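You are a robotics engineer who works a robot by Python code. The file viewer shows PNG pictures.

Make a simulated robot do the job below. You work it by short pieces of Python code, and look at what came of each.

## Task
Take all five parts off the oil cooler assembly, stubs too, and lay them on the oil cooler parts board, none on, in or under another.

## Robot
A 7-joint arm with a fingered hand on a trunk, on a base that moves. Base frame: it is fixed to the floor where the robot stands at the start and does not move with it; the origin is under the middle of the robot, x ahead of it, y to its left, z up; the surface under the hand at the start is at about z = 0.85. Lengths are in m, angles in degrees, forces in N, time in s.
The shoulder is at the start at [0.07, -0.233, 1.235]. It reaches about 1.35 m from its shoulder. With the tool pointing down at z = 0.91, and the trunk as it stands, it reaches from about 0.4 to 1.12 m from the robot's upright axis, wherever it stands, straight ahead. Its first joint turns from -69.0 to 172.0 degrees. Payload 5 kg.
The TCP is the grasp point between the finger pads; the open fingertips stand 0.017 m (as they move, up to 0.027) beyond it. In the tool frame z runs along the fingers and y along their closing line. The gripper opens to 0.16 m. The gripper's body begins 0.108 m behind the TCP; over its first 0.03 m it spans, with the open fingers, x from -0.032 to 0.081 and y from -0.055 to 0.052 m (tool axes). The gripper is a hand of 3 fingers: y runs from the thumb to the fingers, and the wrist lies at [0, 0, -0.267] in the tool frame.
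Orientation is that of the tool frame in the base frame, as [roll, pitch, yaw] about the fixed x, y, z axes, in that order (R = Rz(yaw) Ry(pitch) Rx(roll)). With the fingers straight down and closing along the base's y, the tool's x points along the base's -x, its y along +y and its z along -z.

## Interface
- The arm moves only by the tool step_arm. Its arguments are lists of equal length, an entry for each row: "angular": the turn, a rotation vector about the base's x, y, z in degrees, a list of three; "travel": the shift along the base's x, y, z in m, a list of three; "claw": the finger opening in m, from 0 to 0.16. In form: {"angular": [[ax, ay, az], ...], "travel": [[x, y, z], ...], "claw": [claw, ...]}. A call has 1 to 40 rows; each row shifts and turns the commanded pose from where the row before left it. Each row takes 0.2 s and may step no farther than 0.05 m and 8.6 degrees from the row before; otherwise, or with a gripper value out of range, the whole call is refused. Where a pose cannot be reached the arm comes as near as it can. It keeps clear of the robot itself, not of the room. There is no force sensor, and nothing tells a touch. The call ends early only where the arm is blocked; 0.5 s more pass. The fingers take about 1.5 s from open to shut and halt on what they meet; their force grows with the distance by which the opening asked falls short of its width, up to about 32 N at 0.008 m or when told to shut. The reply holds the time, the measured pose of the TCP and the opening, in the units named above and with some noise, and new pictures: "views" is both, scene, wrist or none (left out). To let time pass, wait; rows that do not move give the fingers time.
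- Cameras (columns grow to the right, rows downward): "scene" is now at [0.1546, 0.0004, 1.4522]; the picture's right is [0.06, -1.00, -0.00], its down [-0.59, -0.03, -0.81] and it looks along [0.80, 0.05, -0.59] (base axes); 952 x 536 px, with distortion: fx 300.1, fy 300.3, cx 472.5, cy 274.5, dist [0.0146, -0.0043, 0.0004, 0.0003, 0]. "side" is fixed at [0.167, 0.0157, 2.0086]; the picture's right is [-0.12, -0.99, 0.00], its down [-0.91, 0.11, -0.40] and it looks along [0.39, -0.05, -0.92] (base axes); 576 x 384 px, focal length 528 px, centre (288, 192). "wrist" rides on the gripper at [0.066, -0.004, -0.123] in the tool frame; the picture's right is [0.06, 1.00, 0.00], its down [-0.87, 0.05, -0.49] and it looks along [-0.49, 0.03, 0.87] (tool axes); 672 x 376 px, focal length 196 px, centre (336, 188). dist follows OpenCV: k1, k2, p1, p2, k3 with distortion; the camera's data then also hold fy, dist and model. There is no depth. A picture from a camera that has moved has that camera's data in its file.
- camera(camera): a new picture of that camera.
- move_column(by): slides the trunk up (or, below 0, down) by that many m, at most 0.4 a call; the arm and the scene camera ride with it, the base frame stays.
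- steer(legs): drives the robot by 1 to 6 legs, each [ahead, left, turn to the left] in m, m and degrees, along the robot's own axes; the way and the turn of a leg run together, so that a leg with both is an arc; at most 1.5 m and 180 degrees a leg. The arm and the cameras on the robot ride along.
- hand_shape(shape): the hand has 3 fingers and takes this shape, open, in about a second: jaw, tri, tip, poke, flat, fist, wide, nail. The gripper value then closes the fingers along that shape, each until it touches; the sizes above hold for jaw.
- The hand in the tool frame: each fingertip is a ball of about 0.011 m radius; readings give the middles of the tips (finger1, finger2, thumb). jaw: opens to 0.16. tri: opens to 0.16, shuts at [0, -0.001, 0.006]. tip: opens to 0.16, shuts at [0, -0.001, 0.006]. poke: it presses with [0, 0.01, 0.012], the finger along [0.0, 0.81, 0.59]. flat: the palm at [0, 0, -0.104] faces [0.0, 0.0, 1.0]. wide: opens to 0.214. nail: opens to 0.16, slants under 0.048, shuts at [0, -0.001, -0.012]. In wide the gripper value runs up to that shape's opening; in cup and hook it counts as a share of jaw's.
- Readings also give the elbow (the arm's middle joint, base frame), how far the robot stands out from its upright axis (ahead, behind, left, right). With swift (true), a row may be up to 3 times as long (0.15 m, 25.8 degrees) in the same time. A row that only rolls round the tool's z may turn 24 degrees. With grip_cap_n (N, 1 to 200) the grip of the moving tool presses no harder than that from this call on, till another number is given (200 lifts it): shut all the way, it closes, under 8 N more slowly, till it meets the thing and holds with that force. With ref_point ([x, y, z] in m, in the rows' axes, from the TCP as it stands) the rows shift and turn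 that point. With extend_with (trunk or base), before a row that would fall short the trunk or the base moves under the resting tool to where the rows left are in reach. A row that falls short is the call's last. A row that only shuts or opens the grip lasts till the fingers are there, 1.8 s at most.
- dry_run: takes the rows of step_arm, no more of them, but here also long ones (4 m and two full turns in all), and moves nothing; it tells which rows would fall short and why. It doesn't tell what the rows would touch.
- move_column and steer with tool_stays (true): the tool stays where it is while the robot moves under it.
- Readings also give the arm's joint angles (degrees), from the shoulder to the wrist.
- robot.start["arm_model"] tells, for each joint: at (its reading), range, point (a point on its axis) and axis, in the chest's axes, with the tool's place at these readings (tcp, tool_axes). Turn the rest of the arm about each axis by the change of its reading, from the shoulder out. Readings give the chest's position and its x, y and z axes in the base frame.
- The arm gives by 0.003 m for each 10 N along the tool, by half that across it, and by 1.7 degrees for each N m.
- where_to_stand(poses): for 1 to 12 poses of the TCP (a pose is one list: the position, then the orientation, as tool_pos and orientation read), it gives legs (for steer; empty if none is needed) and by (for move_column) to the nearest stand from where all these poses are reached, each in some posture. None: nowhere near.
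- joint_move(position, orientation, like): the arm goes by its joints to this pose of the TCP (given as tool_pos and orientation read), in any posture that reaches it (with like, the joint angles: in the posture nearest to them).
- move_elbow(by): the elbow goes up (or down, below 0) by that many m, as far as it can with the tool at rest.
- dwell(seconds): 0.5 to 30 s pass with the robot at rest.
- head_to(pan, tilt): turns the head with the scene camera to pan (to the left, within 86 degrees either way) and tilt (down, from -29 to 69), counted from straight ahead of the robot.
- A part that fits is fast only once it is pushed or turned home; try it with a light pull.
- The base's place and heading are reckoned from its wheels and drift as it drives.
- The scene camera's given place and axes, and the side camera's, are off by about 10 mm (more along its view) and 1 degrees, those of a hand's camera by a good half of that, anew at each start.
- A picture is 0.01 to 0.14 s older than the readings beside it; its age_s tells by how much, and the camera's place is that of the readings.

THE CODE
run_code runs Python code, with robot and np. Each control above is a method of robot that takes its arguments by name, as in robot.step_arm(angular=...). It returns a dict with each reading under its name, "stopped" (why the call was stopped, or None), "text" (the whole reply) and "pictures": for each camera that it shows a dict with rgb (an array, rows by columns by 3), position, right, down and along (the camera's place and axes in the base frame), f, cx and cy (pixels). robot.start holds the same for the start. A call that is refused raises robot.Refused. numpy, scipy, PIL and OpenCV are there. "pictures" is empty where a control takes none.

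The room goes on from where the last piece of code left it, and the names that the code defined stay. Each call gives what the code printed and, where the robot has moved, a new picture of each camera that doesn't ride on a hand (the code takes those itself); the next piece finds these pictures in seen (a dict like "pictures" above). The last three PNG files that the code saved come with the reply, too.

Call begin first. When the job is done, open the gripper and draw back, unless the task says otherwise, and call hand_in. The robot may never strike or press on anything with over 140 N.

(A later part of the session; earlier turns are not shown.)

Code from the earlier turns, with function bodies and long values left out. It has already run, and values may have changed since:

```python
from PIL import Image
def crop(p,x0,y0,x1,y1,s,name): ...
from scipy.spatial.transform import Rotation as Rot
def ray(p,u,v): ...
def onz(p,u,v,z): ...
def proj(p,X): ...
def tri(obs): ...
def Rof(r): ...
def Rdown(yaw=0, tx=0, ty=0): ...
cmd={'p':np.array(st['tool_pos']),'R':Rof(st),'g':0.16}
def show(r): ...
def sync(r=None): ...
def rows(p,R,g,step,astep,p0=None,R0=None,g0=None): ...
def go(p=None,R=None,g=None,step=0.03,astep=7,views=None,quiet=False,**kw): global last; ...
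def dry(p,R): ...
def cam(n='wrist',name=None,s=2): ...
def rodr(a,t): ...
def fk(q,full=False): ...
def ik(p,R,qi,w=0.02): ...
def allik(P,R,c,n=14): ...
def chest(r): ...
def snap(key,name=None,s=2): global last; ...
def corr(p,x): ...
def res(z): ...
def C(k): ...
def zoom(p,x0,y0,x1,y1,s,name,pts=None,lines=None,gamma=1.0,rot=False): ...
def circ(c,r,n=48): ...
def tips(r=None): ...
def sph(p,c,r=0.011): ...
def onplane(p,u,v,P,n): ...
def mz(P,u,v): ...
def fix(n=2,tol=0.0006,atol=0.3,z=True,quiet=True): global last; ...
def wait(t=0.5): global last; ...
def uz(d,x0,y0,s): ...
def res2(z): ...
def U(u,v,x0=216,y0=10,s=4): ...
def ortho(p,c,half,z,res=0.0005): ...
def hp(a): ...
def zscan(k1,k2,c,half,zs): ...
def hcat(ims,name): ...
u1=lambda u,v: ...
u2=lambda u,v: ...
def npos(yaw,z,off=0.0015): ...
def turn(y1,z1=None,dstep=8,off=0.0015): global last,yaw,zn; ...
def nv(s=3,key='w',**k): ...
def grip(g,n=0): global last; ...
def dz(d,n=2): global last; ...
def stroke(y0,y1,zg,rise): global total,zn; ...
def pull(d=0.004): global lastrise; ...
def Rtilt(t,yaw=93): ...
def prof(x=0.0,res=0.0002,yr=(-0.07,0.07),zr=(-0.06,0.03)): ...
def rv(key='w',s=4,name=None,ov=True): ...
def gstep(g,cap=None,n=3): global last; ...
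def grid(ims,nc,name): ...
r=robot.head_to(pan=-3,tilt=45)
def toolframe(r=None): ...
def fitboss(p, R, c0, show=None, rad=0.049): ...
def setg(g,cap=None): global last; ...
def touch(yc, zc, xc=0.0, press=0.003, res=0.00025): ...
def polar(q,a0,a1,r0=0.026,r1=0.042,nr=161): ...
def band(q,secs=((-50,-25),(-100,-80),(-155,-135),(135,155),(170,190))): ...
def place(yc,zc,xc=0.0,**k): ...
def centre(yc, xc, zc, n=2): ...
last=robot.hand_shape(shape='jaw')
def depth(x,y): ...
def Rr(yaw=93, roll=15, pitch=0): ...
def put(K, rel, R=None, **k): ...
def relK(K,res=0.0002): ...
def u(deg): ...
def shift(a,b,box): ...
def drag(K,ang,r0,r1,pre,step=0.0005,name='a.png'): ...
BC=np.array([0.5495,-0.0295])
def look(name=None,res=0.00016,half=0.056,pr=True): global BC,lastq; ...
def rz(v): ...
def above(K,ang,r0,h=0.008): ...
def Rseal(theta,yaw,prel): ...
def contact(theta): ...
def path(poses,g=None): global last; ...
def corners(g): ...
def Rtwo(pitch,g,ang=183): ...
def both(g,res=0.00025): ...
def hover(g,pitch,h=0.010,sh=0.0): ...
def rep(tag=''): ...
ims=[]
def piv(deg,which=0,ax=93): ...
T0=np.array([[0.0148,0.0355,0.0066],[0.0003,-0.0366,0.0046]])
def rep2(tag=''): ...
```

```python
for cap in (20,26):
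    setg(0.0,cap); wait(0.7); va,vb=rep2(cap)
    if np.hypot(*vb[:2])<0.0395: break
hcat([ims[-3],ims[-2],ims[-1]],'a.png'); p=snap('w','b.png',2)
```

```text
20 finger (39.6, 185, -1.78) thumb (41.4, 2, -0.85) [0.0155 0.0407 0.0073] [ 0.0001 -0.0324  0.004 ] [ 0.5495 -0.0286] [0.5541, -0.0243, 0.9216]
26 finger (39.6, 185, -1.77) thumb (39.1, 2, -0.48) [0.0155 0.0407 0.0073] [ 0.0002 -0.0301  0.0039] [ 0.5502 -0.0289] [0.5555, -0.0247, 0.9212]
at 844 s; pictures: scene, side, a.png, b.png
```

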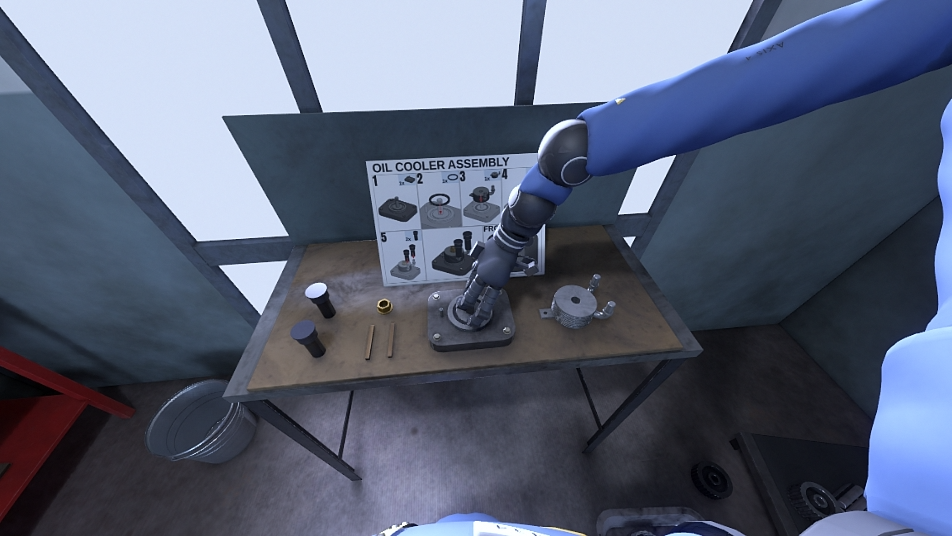

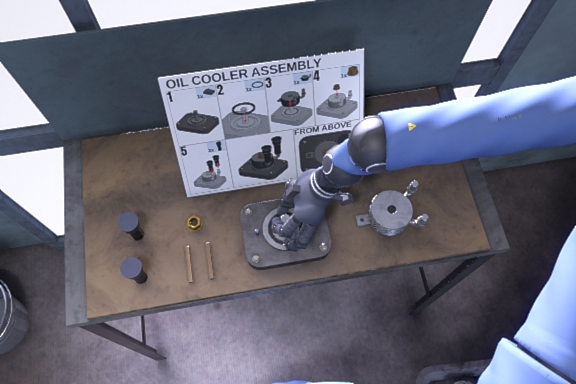

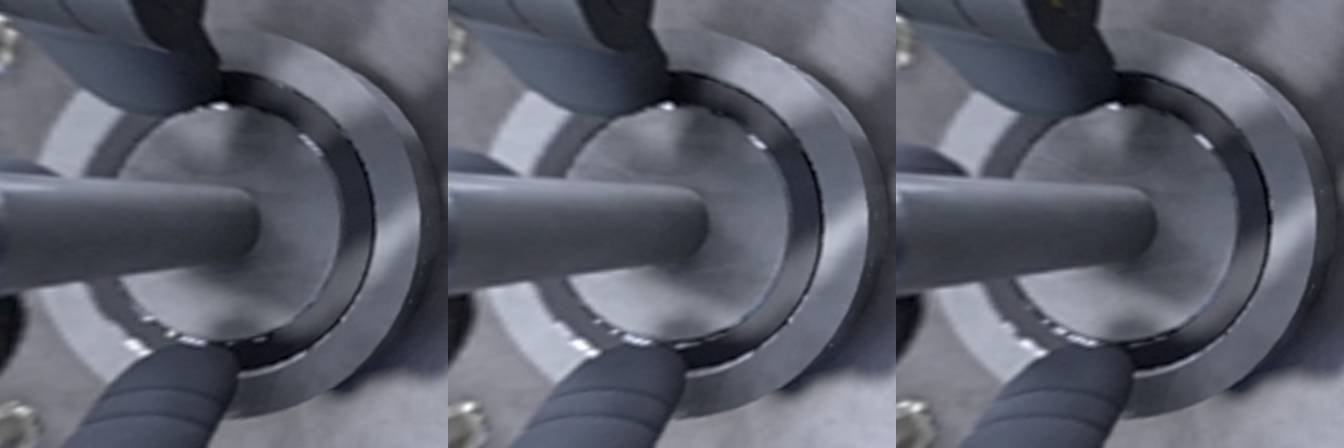

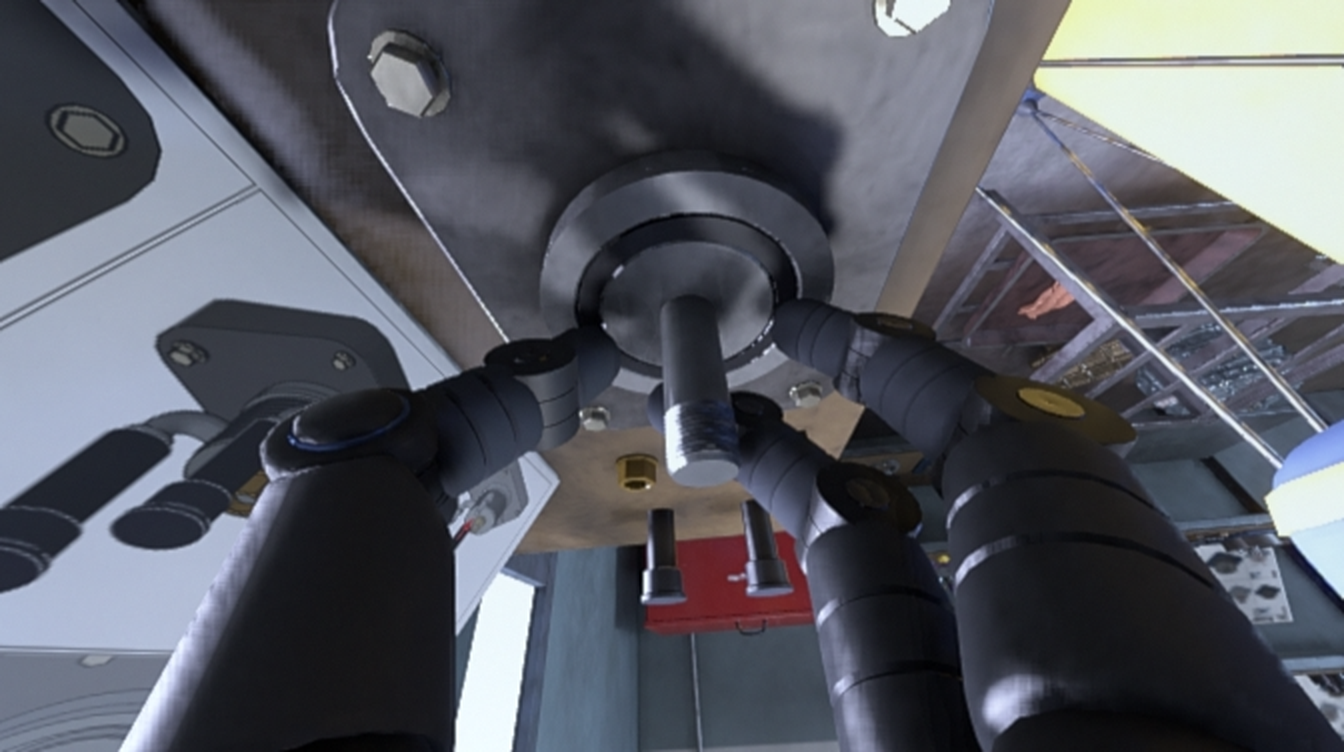

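```python
setg(0.0,14); wait(0.5); va,vb=rep2('14')
n0=len(ims)
for i in range(6):
    dz(0.0015,2); wait(0.5); va,vb=rep2(i)
    if last['fingertips'][0][1]-last['fingertips'][2][1]<0.064: break
hcat([ims[n0-1],ims[-2],ims[-1]],'a.png'); p=snap('w','b.png',2)
```

```text
14 finger (39.5, 185, -1.82) thumb (41.4, 2, -1.16) [0.0155 0.0407 0.0073] [ 0.     -0.0323  0.0041] [ 0.5505 -0.0291] [0.5555, -0.0248, 0.9212]
0 finger (39.9, 184, -0.67) thumb (40.8, 2, -0.22) [0.0149 0.0406 0.0069] [ 0.     -0.0323  0.0041] [ 0.5502 -0.0291] [0.554, -0.0248, 0.9232]
1 finger (39.7, 184, 1.0) thumb (40.9, 2, 1.29) [0.0149 0.0406 0.0069] [ 0.     -0.0323  0.0041] [ 0.5506 -0.0295] [0.5553, -0.0255, 0.9257]
2 finger (39.9, 184, 1.57) thumb (40.8, 2, 2.02) [0.0149 0.0406 0.0069] [ 0.     -0.0323  0.0041] [ 0.5498 -0.0295] [0.5531, -0.025, 0.9252]
3 finger (25.1, 191, 6.54) thumb (39.5, 3, 5.75) [0.0149 0.0273 0.0034] [ 0.0001 -0.029   0.0039] [ 0.5496 -0.0295] [0.5552, -0.0244, 0.9281]
at 851 s; pictures: scene, side, a.png, b.png
```

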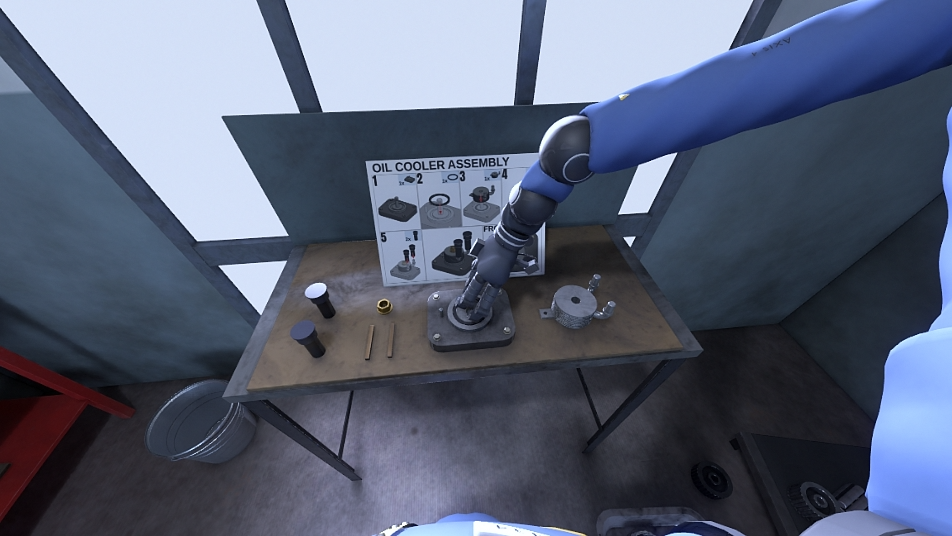

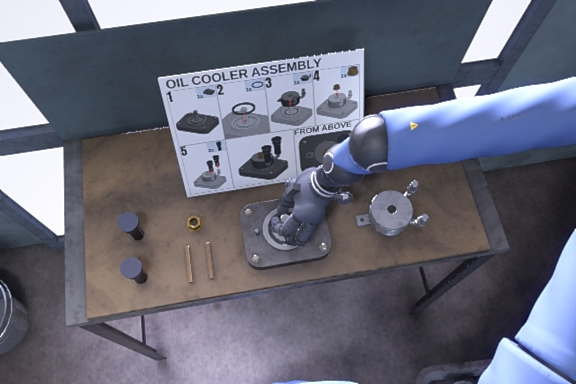

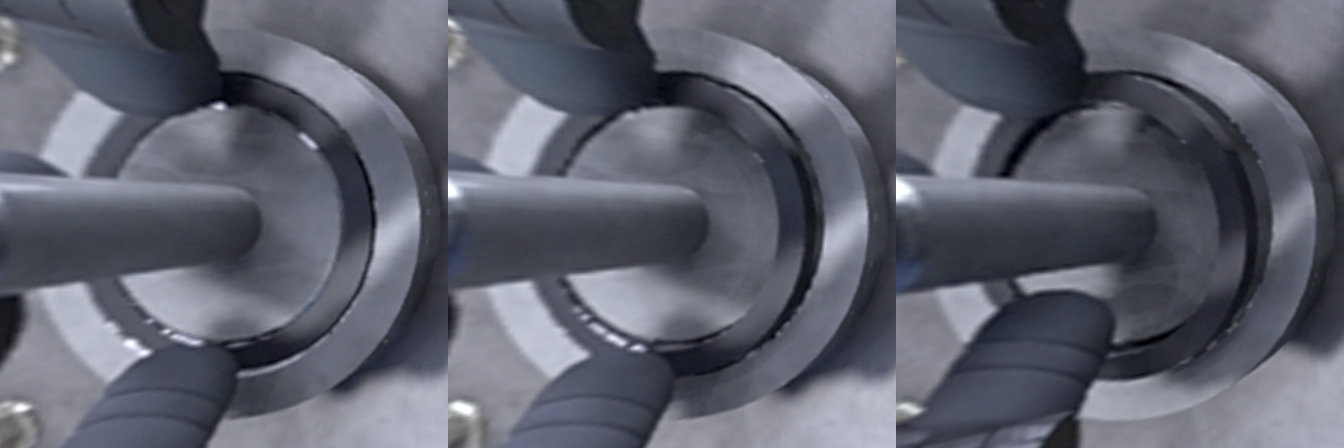

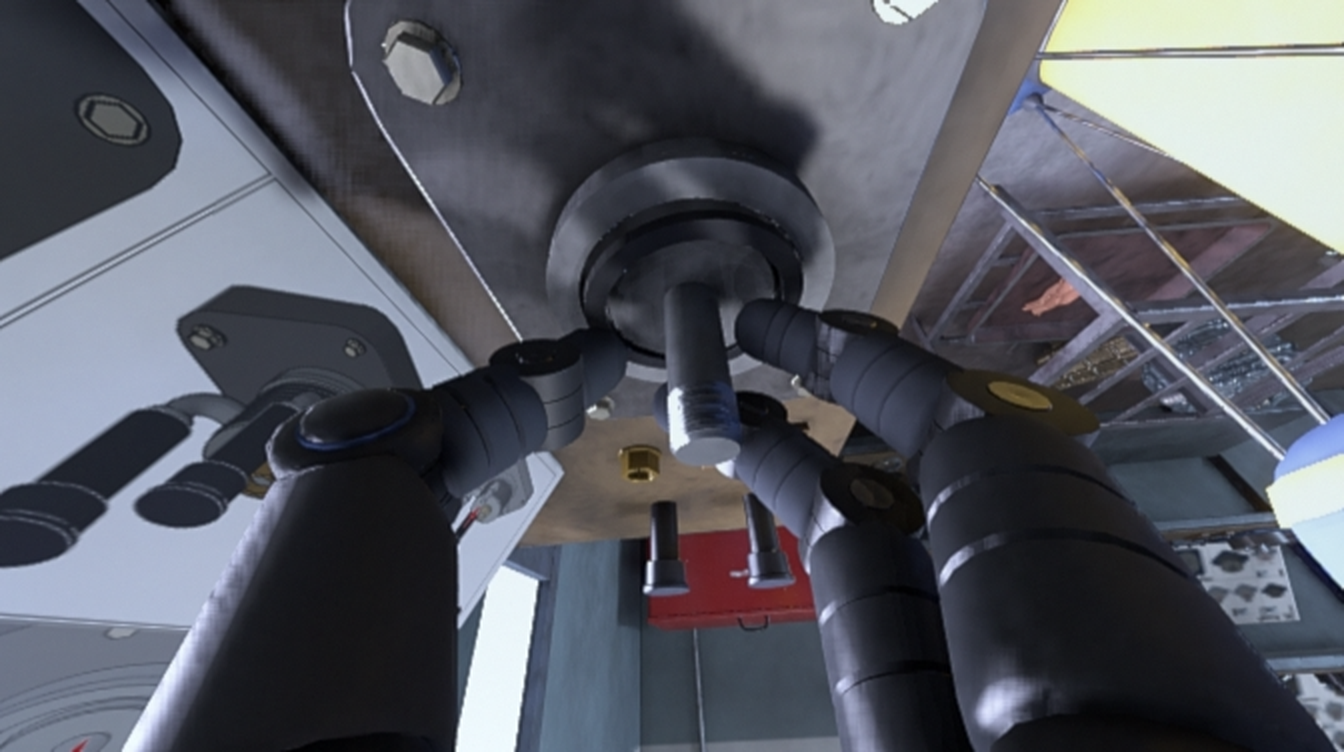

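```python
im,c=look('a.png',res=0.00014); p=snap('w','b.png',2)
r=robot.camera(camera='wrist'); print(r['fingertips'],r['opening'])
```

```text
boss in tool [15.79  3.15 21.01] 94 BC [ 0.5494 -0.0295] cmd [ 0.5528 -0.0237  0.9259] z 0.9281 open 0.03
Traceback (most recent call last):
  File "code96", line 2, in <module>
    r=robot.camera(camera='wrist'); print(r['fingertips'],r['opening'])
                                          ~^^^^^^^^^^^^^^
KeyError: 'fingertips'
at 856 s; pictures: a.png, b.png
```

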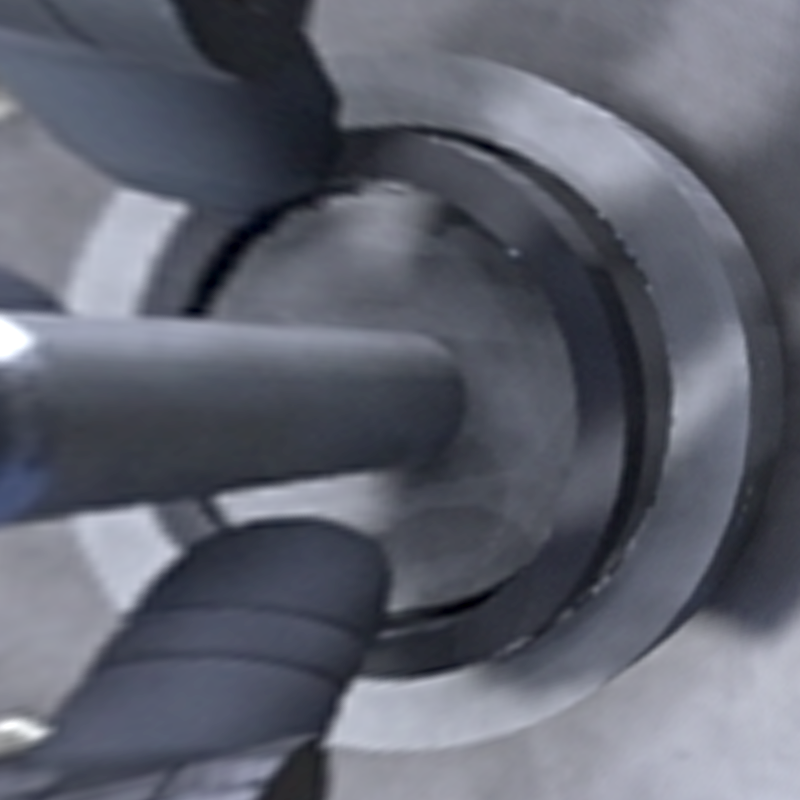

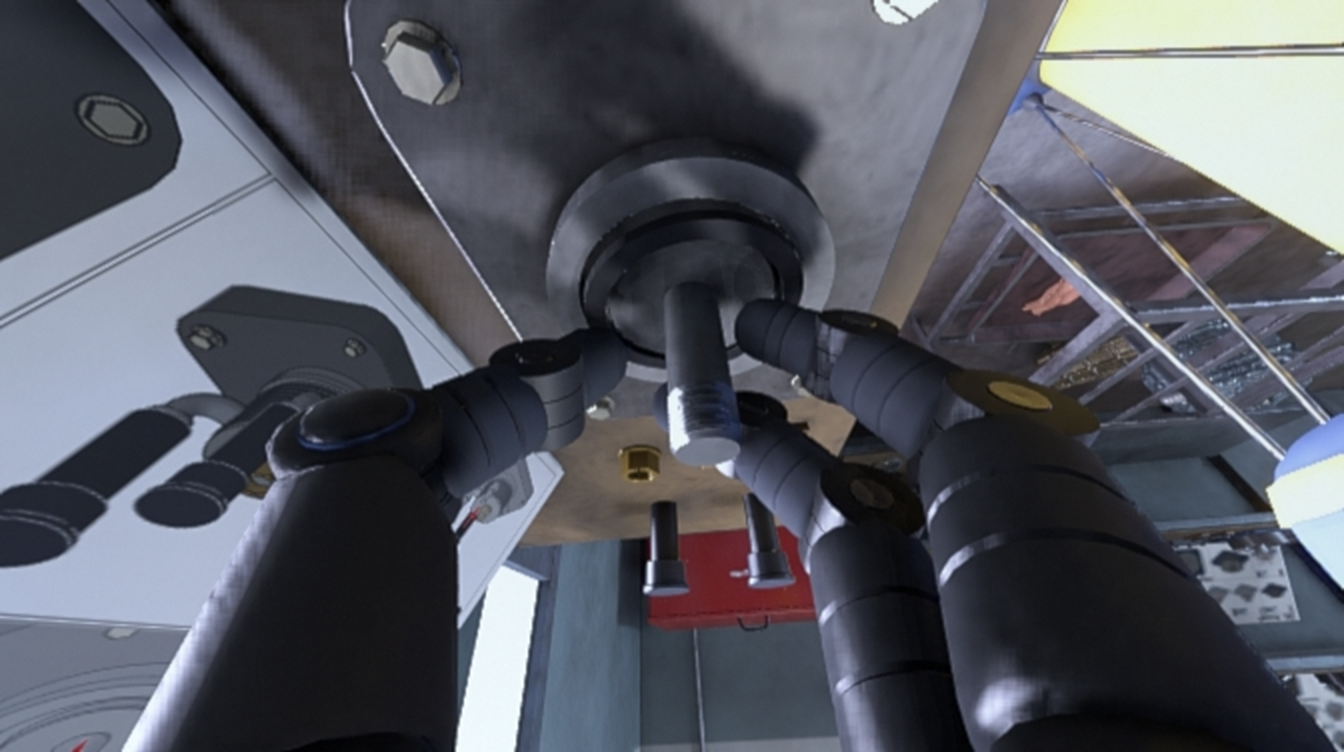

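```python
def avgimg(n=6):
    a=np.mean([robot.camera(camera='wrist')['pictures']['wrist']['rgb'].astype(float) for i in range(n)],0); return a
A=avgimg(6)
q=dict(lastq); q['rgb']=A.astype(np.uint8)
a=ortho(q,(0,0),0.05,0,0.0001); a=(255*np.clip(a/170.,0,1)**0.8).astype(np.uint8)
im=Image.fromarray(a)
from PIL import ImageDraw
d=ImageDraw.Draw(im)
for k in range(0,1001,100):
    d.line([(k,0),(k,10)],fill=(255,255,0)); d.text((k+2,10),str(k),fill=(255,255,0)); d.line([(0,k),(10,k)],fill=(255,255,0)); d.text((12,k),str(k),fill=(255,255,0))
im.save('a.png')
print(q['position'])
s=seen['scene'] if 'scene' in seen else robot.camera(camera='scene')['pictures']['scene']
Image.fromarray(robot.camera(camera='scene')['pictures']['scene']['rgb'][280:345,430:515]).resize((850,650),Image.LANCZOS).save('b.png')
```

```text
[ 0.005  -0.0959  0.1036]
at 860 s; pictures: a.png, b.png
```

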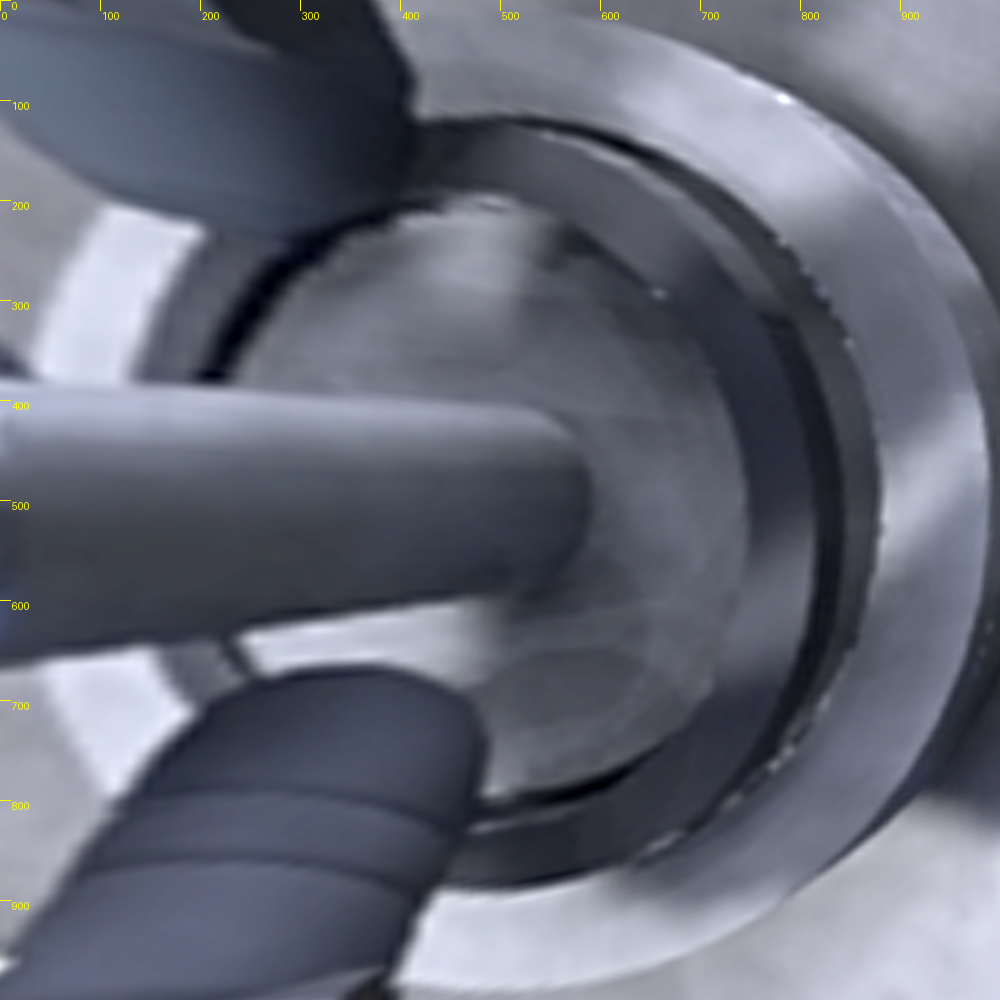

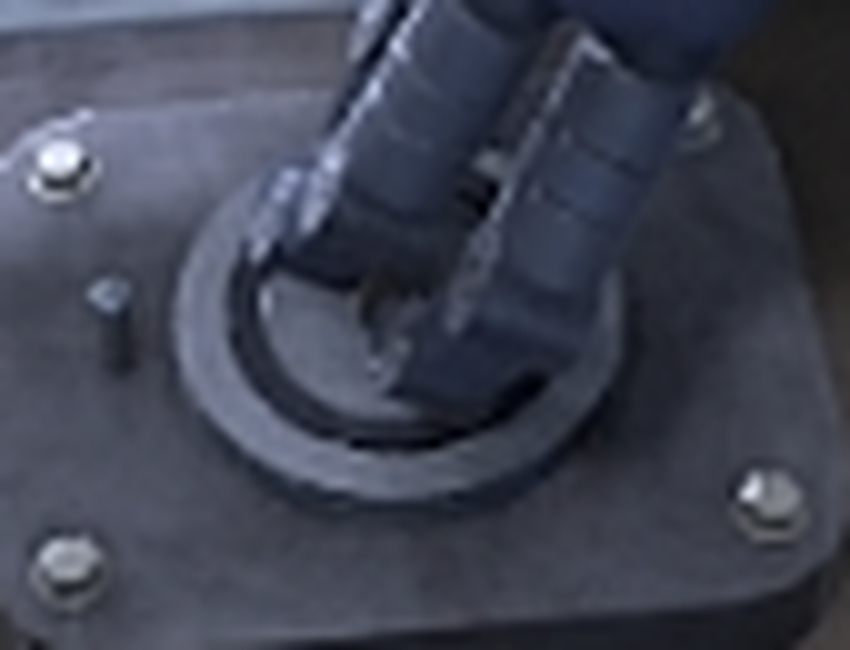

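```python
from scipy.optimize import least_squares
def ringpts(x,r,dzv=0,n=720):
    t=np.linspace(0,2*np.pi,n,endpoint=False); R=Rot.from_rotvec([x[3],x[4],0])
    return R.apply(np.c_[r*np.cos(t),r*np.sin(t),np.full(n,dzv)])+x[:3]
def toortho(X,cp,half=0.05,res=0.0001):
    s=cp[2]/(cp[2]-X[:,2]); Y=cp+(X-cp)*s[:,None]; return np.c_[(half-Y[:,1])/res,(half-Y[:,0])/res]
outer=np.array([(814,520),(806,420),(790,370),(760,312),(700,232),(610,163),(540,135),(135,378),(160,300),(200,238),(155,650),(195,708),(460,886),(520,885),(600,868),(700,812),(775,700),(806,600)])
inner=np.array([(748,520),(738,420),(715,360),(662,293),(600,240),(520,203),(200,375),(235,295),(290,245),(218,638),(245,680),(490,826),(560,815),(660,748),(710,685),(740,600)])
cp=np.array(q['position'])
def res(x):
    o=[]
    for pts,r in((outer,x[5]),(inner,x[6])):
        c=toortho(ringpts(x,r,n=3000),cp); o+=list(np.min(np.linalg.norm(pts[:,None]-c[None],axis=2),1))
    return np.r_[o,(x[5]-0.037)*2e4,(x[6]-0.0303)*1e4]
s=least_squares(res,[-0.001,0,0.003,-0.08,-0.03,0.037,0.0305],x_scale=[1e-3]*3+[.03,.03,1e-3,1e-3],diff_step=None,loss='soft_l1',f_scale=3)
x=s.x; print(x.round(4),np.degrees(x[3:5]),np.abs(s.fun).mean())
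P=ringpts(x,x[5],n=12); print([(k*30,round(P[k,2]*1000,1)) for k in range(12)])
im2=im.copy(); d=ImageDraw.Draw(im2)
for r,dv,col in((x[5],0,'red'),(x[6],0,'red'),(x[5],-0.004,'lime')):
    for pt in toortho(ringpts(x,r,dv,120),cp): d.ellipse([pt[0]-1,pt[1]-1,pt[0]+1,pt[1]+1],fill=col)
im2.save('a.png')
```

```text
[-0.0008  0.0001  0.0044 -0.1029 -0.0551  0.037   0.0303] [-5.8963 -3.1557] 2.3430896114972923
[(0, np.float64(6.4)), (30, np.float64(4.2)), (60, np.float64(2.1)), (90, np.float64(0.6)), (120, np.float64(0.1)), (150, np.float64(0.7)), (180, np.float64(2.3)), (210, np.float64(4.5)), (240, np.float64(6.6)), (270, np.float64(8.2)), (300, np.float64(8.7)), (330, np.float64(8.0))]
at 860 s; pictures: a.png
```

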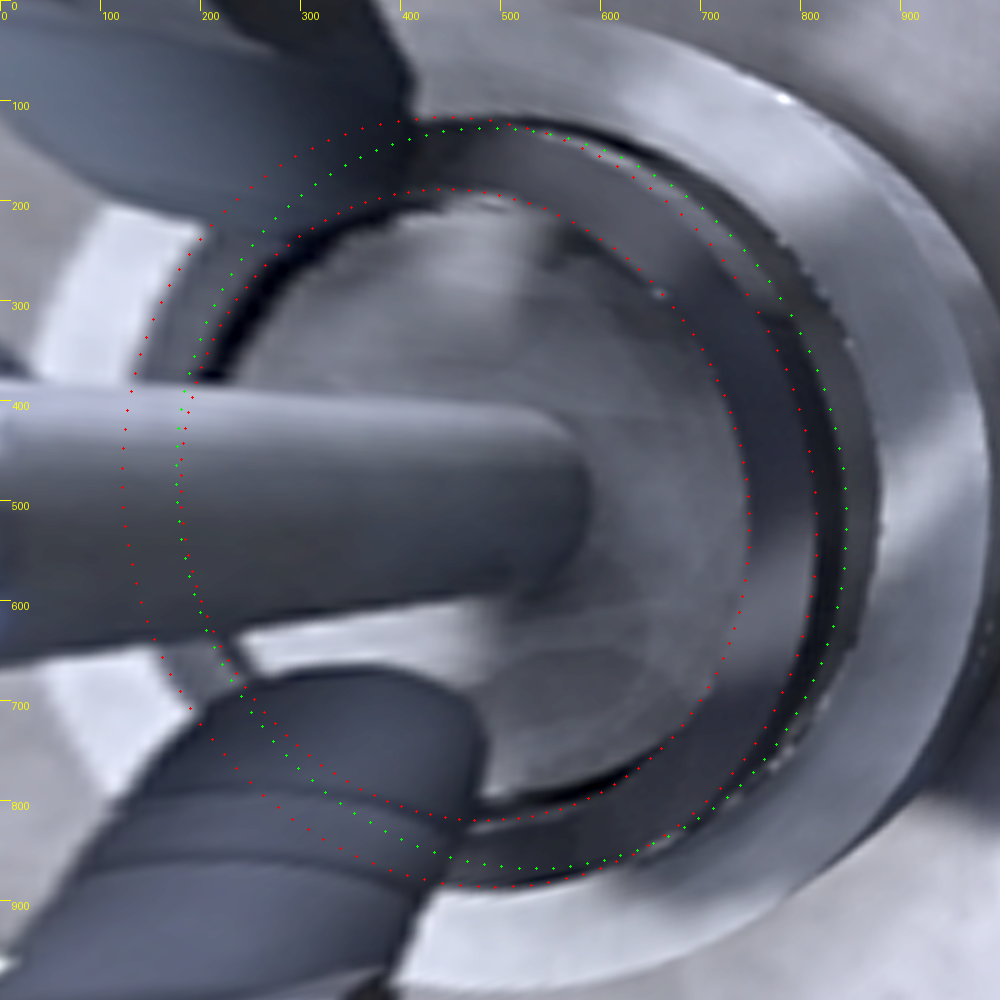

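```python
n0=len(ims); rep2('now')
go(cmd['p']+0.002*u(183),quiet=True); setg(0.0,11); wait(0.5); rep2('11')
go(cmd['p']+0.002*u(183),quiet=True); setg(0.0,8); wait(0.5); rep2('8')
print(last['fingertips'])
hcat(ims[n0:],'a.png'); p=snap('w','b.png',2)
```

```text
now finger (25.1, 191, 6.47) thumb (39.5, 3, 5.68) [0.0149 0.0273 0.0034] [ 0.0001 -0.029   0.0039] [ 0.5493 -0.0295] [0.5552, -0.0244, 0.9281]
11 finger (28.2, 188, 5.07) thumb (38.9, 3, 5.91) [0.0145 0.0286 0.0052] [-0.0002 -0.0304  0.0035] [ 0.5495 -0.0299] [0.5536, -0.0252, 0.9292]
8 finger (32.4, 188, 5.2) thumb (39.5, 3, 3.97) [0.0151 0.0311 0.0049] [ 0.0001 -0.0327  0.0052] [ 0.5499 -0.0288] [0.5525, -0.0229, 0.9286]
[[0.0151, 0.0311, 0.0049], [-0.0152, 0.0051, 0.0037], [0.0001, -0.0327, 0.0052]]
at 867 s; pictures: scene, side, a.png, b.png
```

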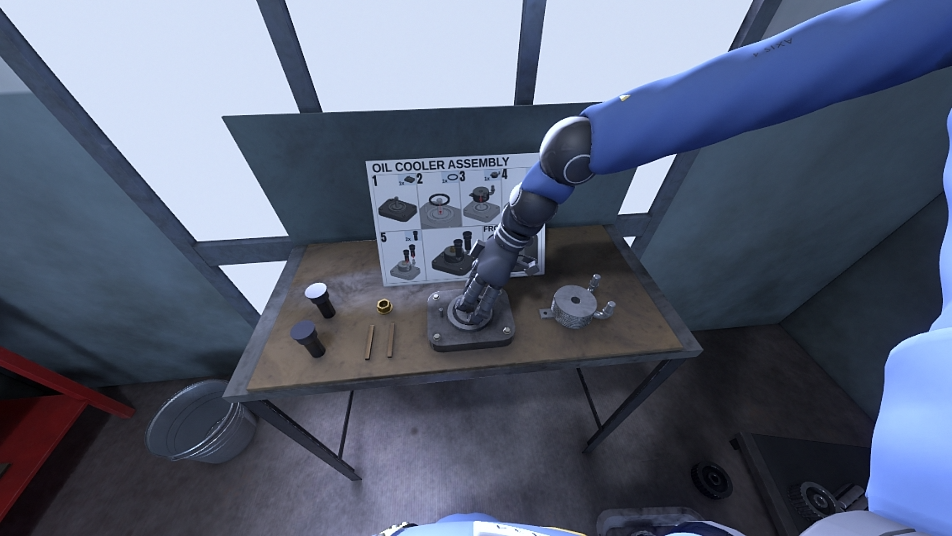

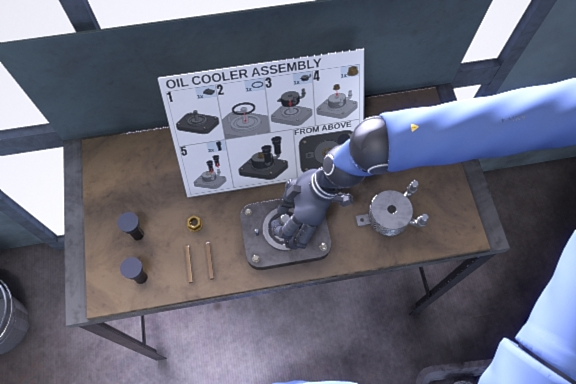

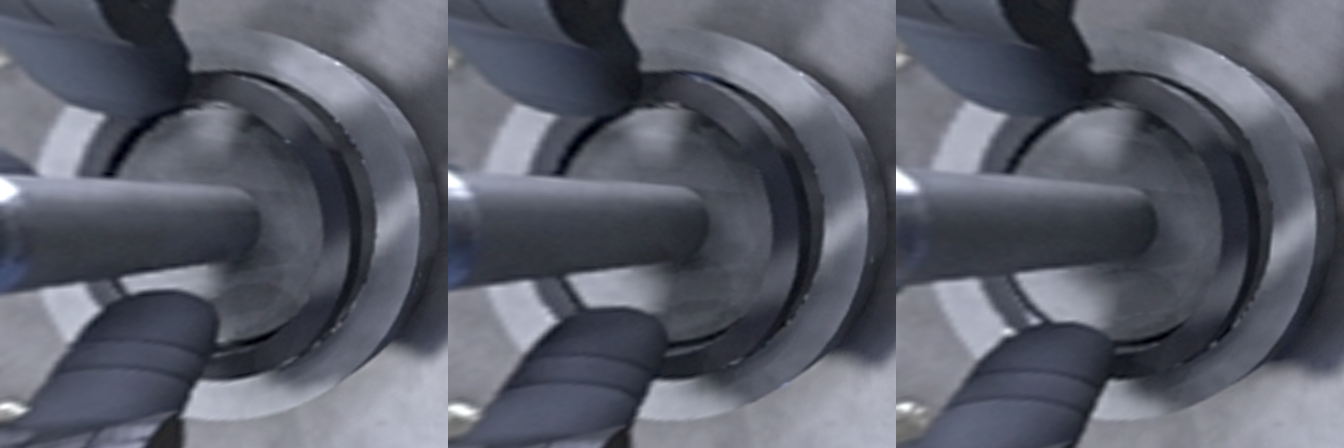

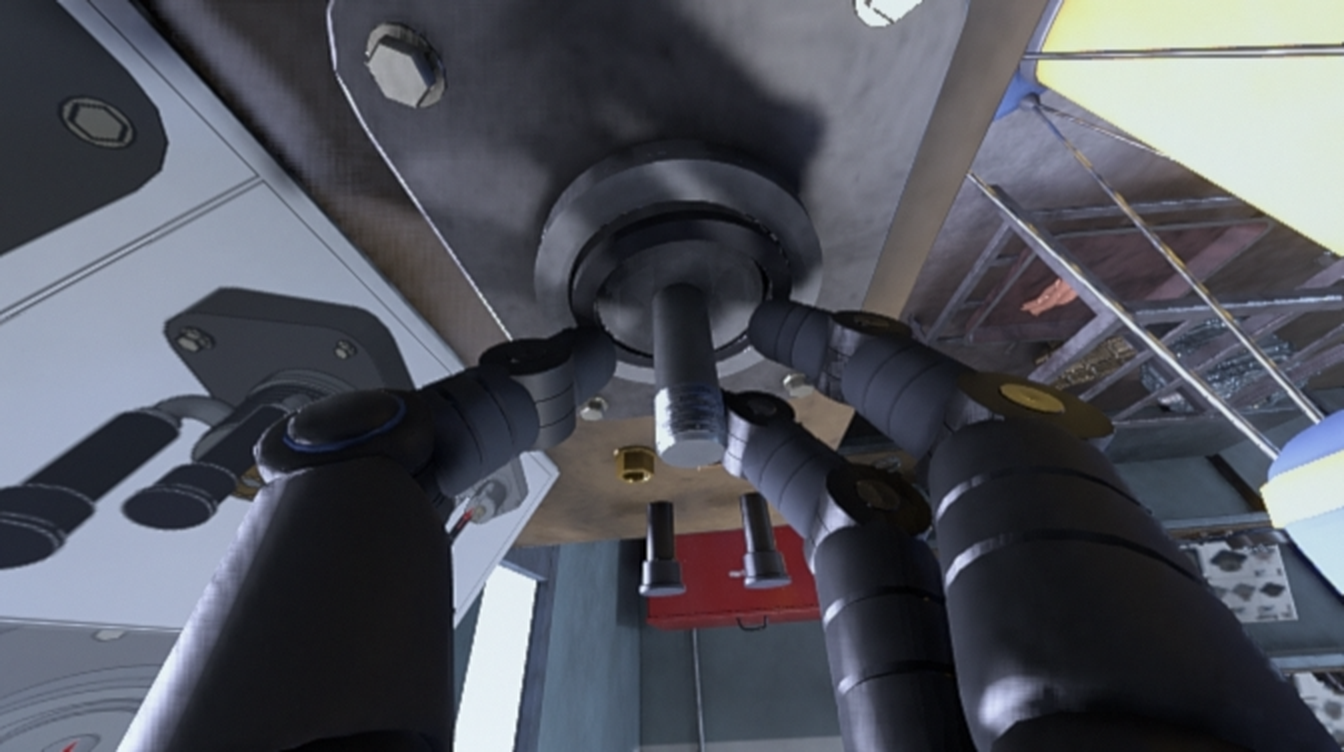

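```python
n0=len(ims)
go(cmd['p']+0.002*u(183),quiet=True); setg(0.0,5); wait(0.5); rep2('5')
go(cmd['p']+0.002*u(183),quiet=True); setg(0.0,3); wait(0.5); rep2('3')
go(cmd['p']+0.0015*u(183),quiet=True); wait(0.5); rep2('3b')
print(last['fingertips'])
hcat(ims[n0:],'a.png'); p=snap('w','b.png',2)
```

```text
5 finger (37.5, 187, 6.61) thumb (40.0, 3, 4.66) [0.015  0.0341 0.0044] [-0.0002 -0.0355  0.0049] [ 0.5499 -0.029 ] [0.5501, -0.0246, 0.9296]
3 finger (41.2, 185, 5.1) thumb (38.5, 2, 4.85) [0.0147 0.036  0.0058] [-0.0004 -0.0358  0.0042] [ 0.5499 -0.029 ] [0.5481, -0.0247, 0.9282]
3b finger (42.5, 184, 5.1) thumb (39.3, 2, 4.47) [0.0147 0.036  0.0058] [-0.0001 -0.0381  0.0044] [ 0.5498 -0.0297] [0.5464, -0.0258, 0.9294]
[[0.0147, 0.036, 0.0058], [-0.0153, 0.009, 0.0047], [-0.0001, -0.0381, 0.0044]]
at 876 s; pictures: scene, side, a.png, b.png
```

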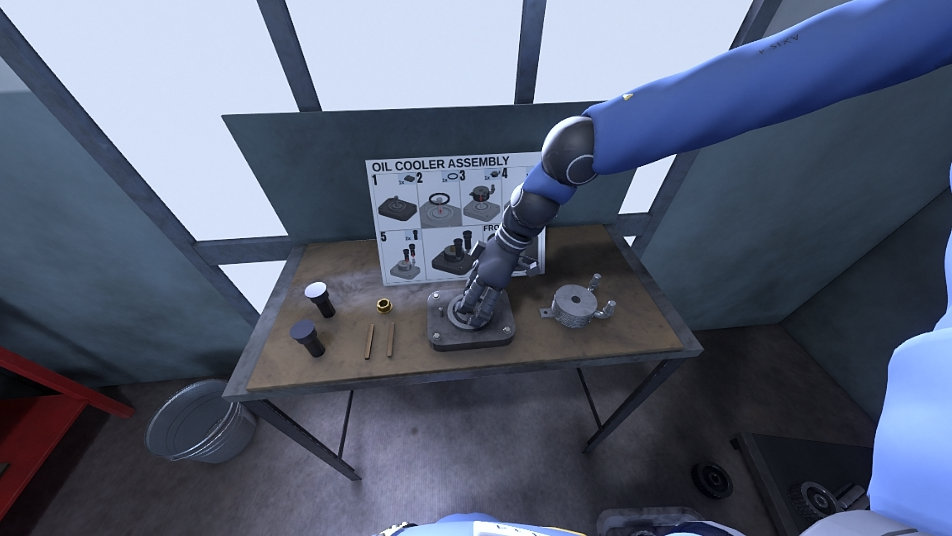

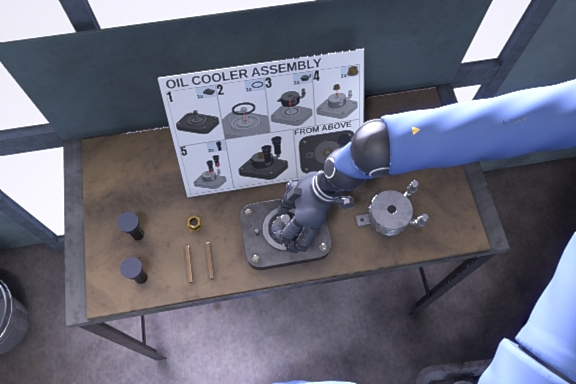

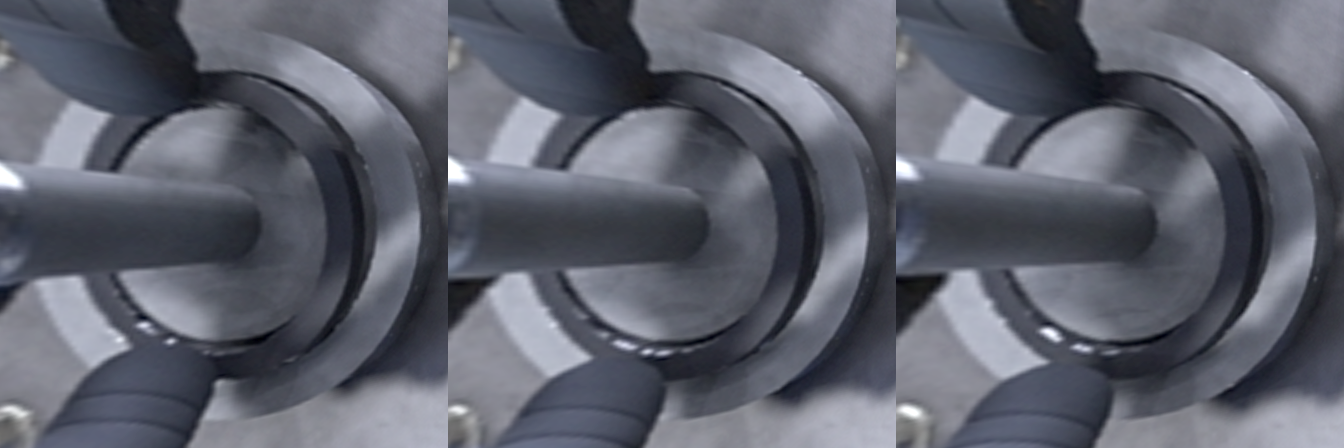

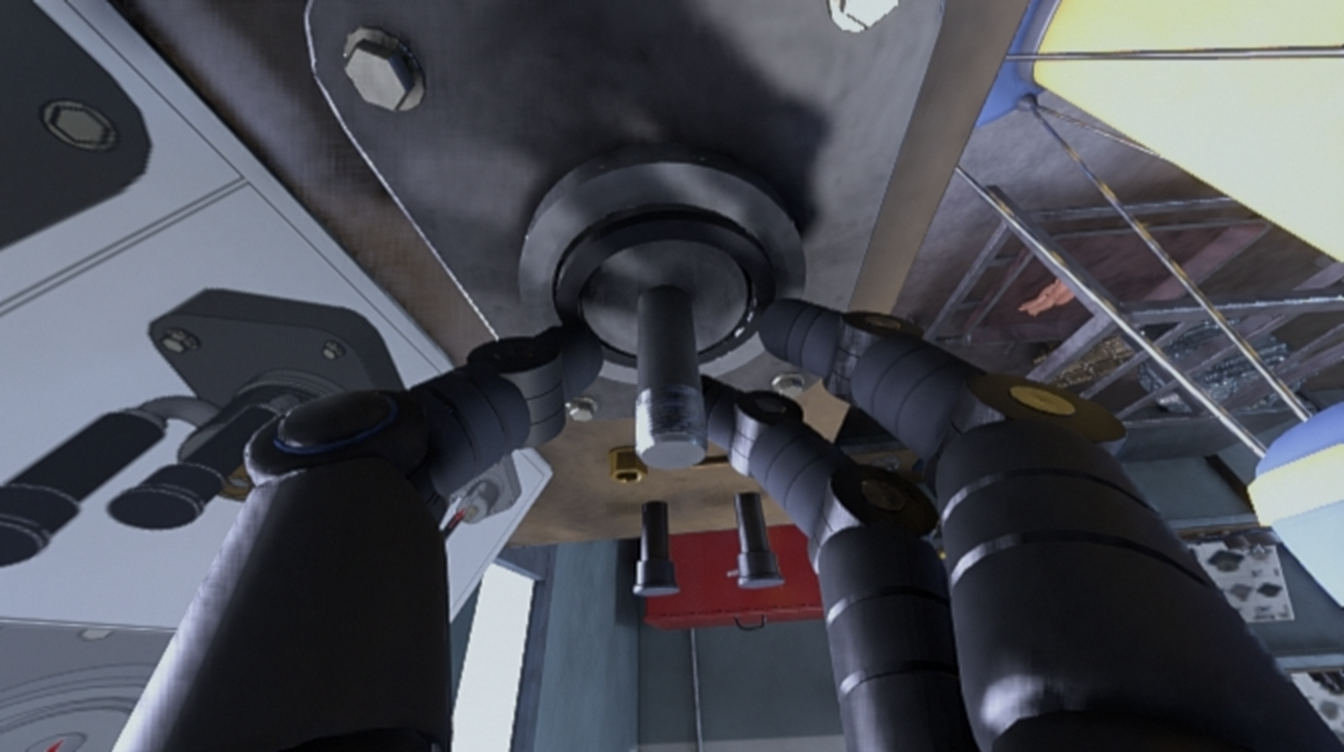

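```python
n0=len(ims)
for i in range(3):
    piv(-1.1,1); wait(0.5); va,vb=rep2(i)
print(last['fingertips'])
hcat(ims[n0:],'a.png'); im,c=look('b.png',res=0.00014)
```

```text
0 finger (43.2, 185, 3.55) thumb (38.3, 2, 2.86) [0.0147 0.036  0.0058] [ 0.0002 -0.0378  0.006 ] [ 0.5495 -0.0295] [0.5449, -0.025, 0.9283]
1 finger (43.1, 185, 1.32) thumb (38.4, 2, 2.11) [0.0147 0.036  0.0058] [ 0.0002 -0.0378  0.006 ] [ 0.5494 -0.0289] [0.5448, -0.0238, 0.9252]
2 finger (42.7, 185, 0.41) thumb (39.2, 1, 3.59) [0.0147 0.036  0.0058] [ 0.0002 -0.0383  0.0048] [ 0.5497 -0.0296] [0.5454, -0.0261, 0.925]
[[0.0147, 0.036, 0.0058], [-0.0153, 0.009, 0.0047], [0.0002, -0.0383, 0.0048]]
boss in tool [12.85 -5.71 18.76] 97 BC [ 0.5498 -0.03  ] cmd [ 0.5422 -0.0242  0.9235] z 0.925 open 0.0377
at 884 s; pictures: scene, side, a.png, b.png
```

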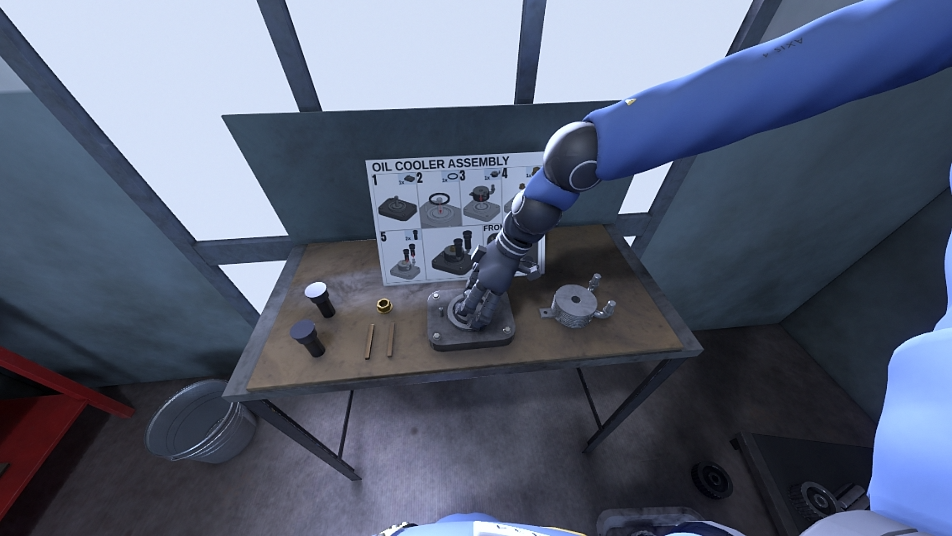

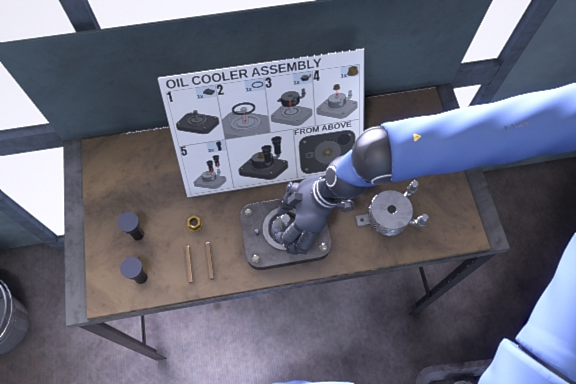

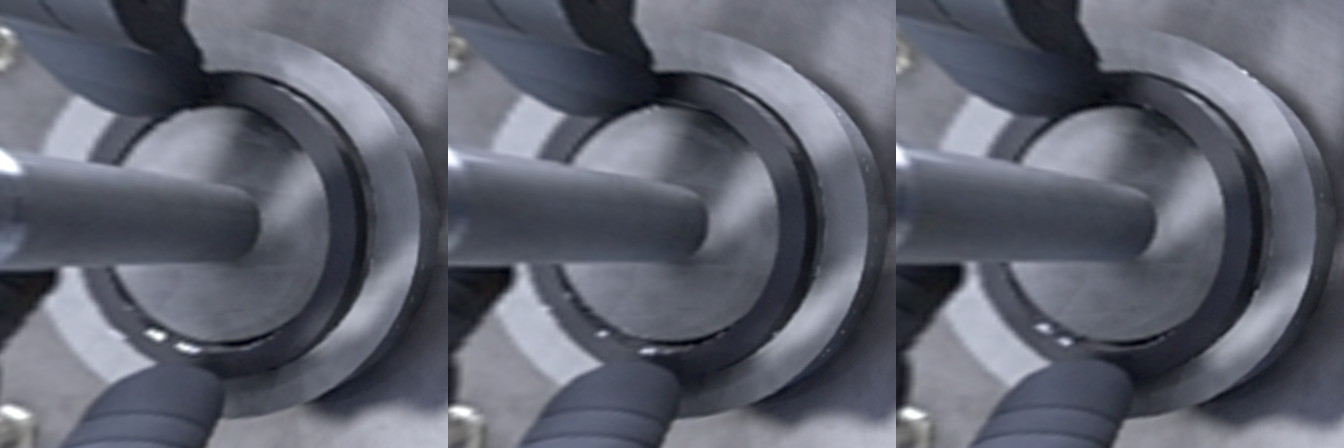

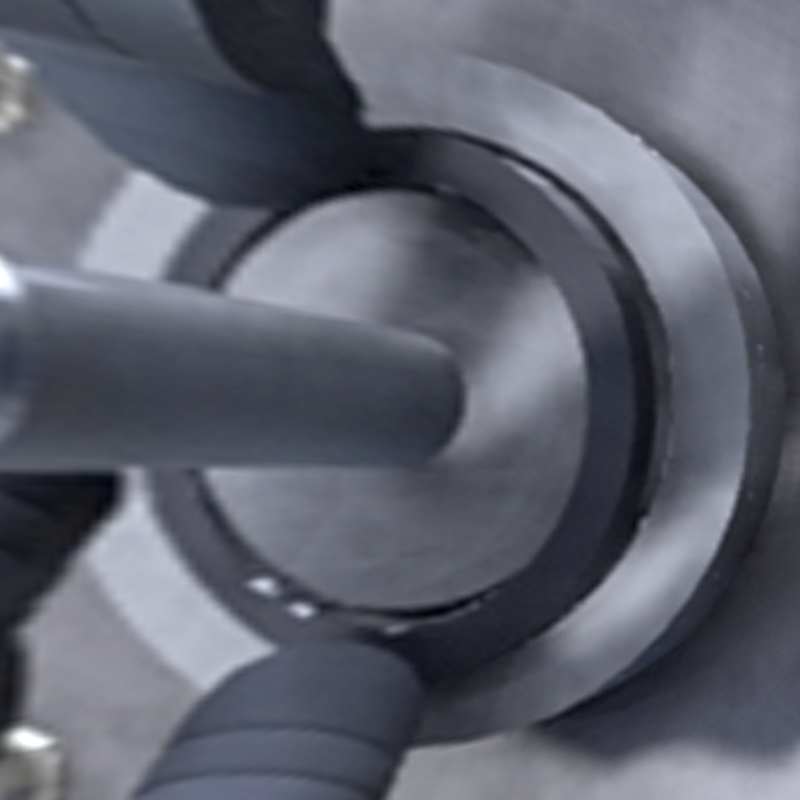

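```python
n0=len(ims)
piv(-0.6,1); wait(0.5); rep2('p')
setg(0.0,6); go(cmd['p']-0.002*u(183),quiet=True); wait(0.5); rep2('6')
setg(0.0,8); go(cmd['p']-0.002*u(183),quiet=True); wait(0.5); rep2('8')
print(last['fingertips'])
hcat(ims[n0:],'a.png'); im,c=look('b.png',res=0.00014)
```

```text
p finger (42.1, 186, 0.9) thumb (37.7, 3, 4.07) [0.015  0.0348 0.0048] [-0.0001 -0.0372  0.0053] [ 0.5495 -0.0298] [0.5439, -0.0251, 0.9266]
6 finger (40.4, 186, 0.61) thumb (39.6, 1, 3.56) [0.015  0.0348 0.0048] [ 0.0003 -0.0375  0.005 ] [ 0.5495 -0.0297] [0.5461, -0.0255, 0.926]
8 finger (40.8, 186, 0.24) thumb (38.3, 2, 4.25) [0.015  0.0369 0.006 ] [-0.0002 -0.0344  0.0051] [ 0.5502 -0.0289] [0.5491, -0.0241, 0.9262]
[[0.015, 0.0369, 0.006], [-0.0155, 0.0053, 0.0039], [-0.0002, -0.0344, 0.0051]]
boss in tool [13.06 -2.84 19.19] 93 BC [ 0.5506 -0.0285] cmd [ 0.546  -0.024   0.9231] z 0.9262 open 0.0362
at 890 s; pictures: scene, side, a.png, b.png
```

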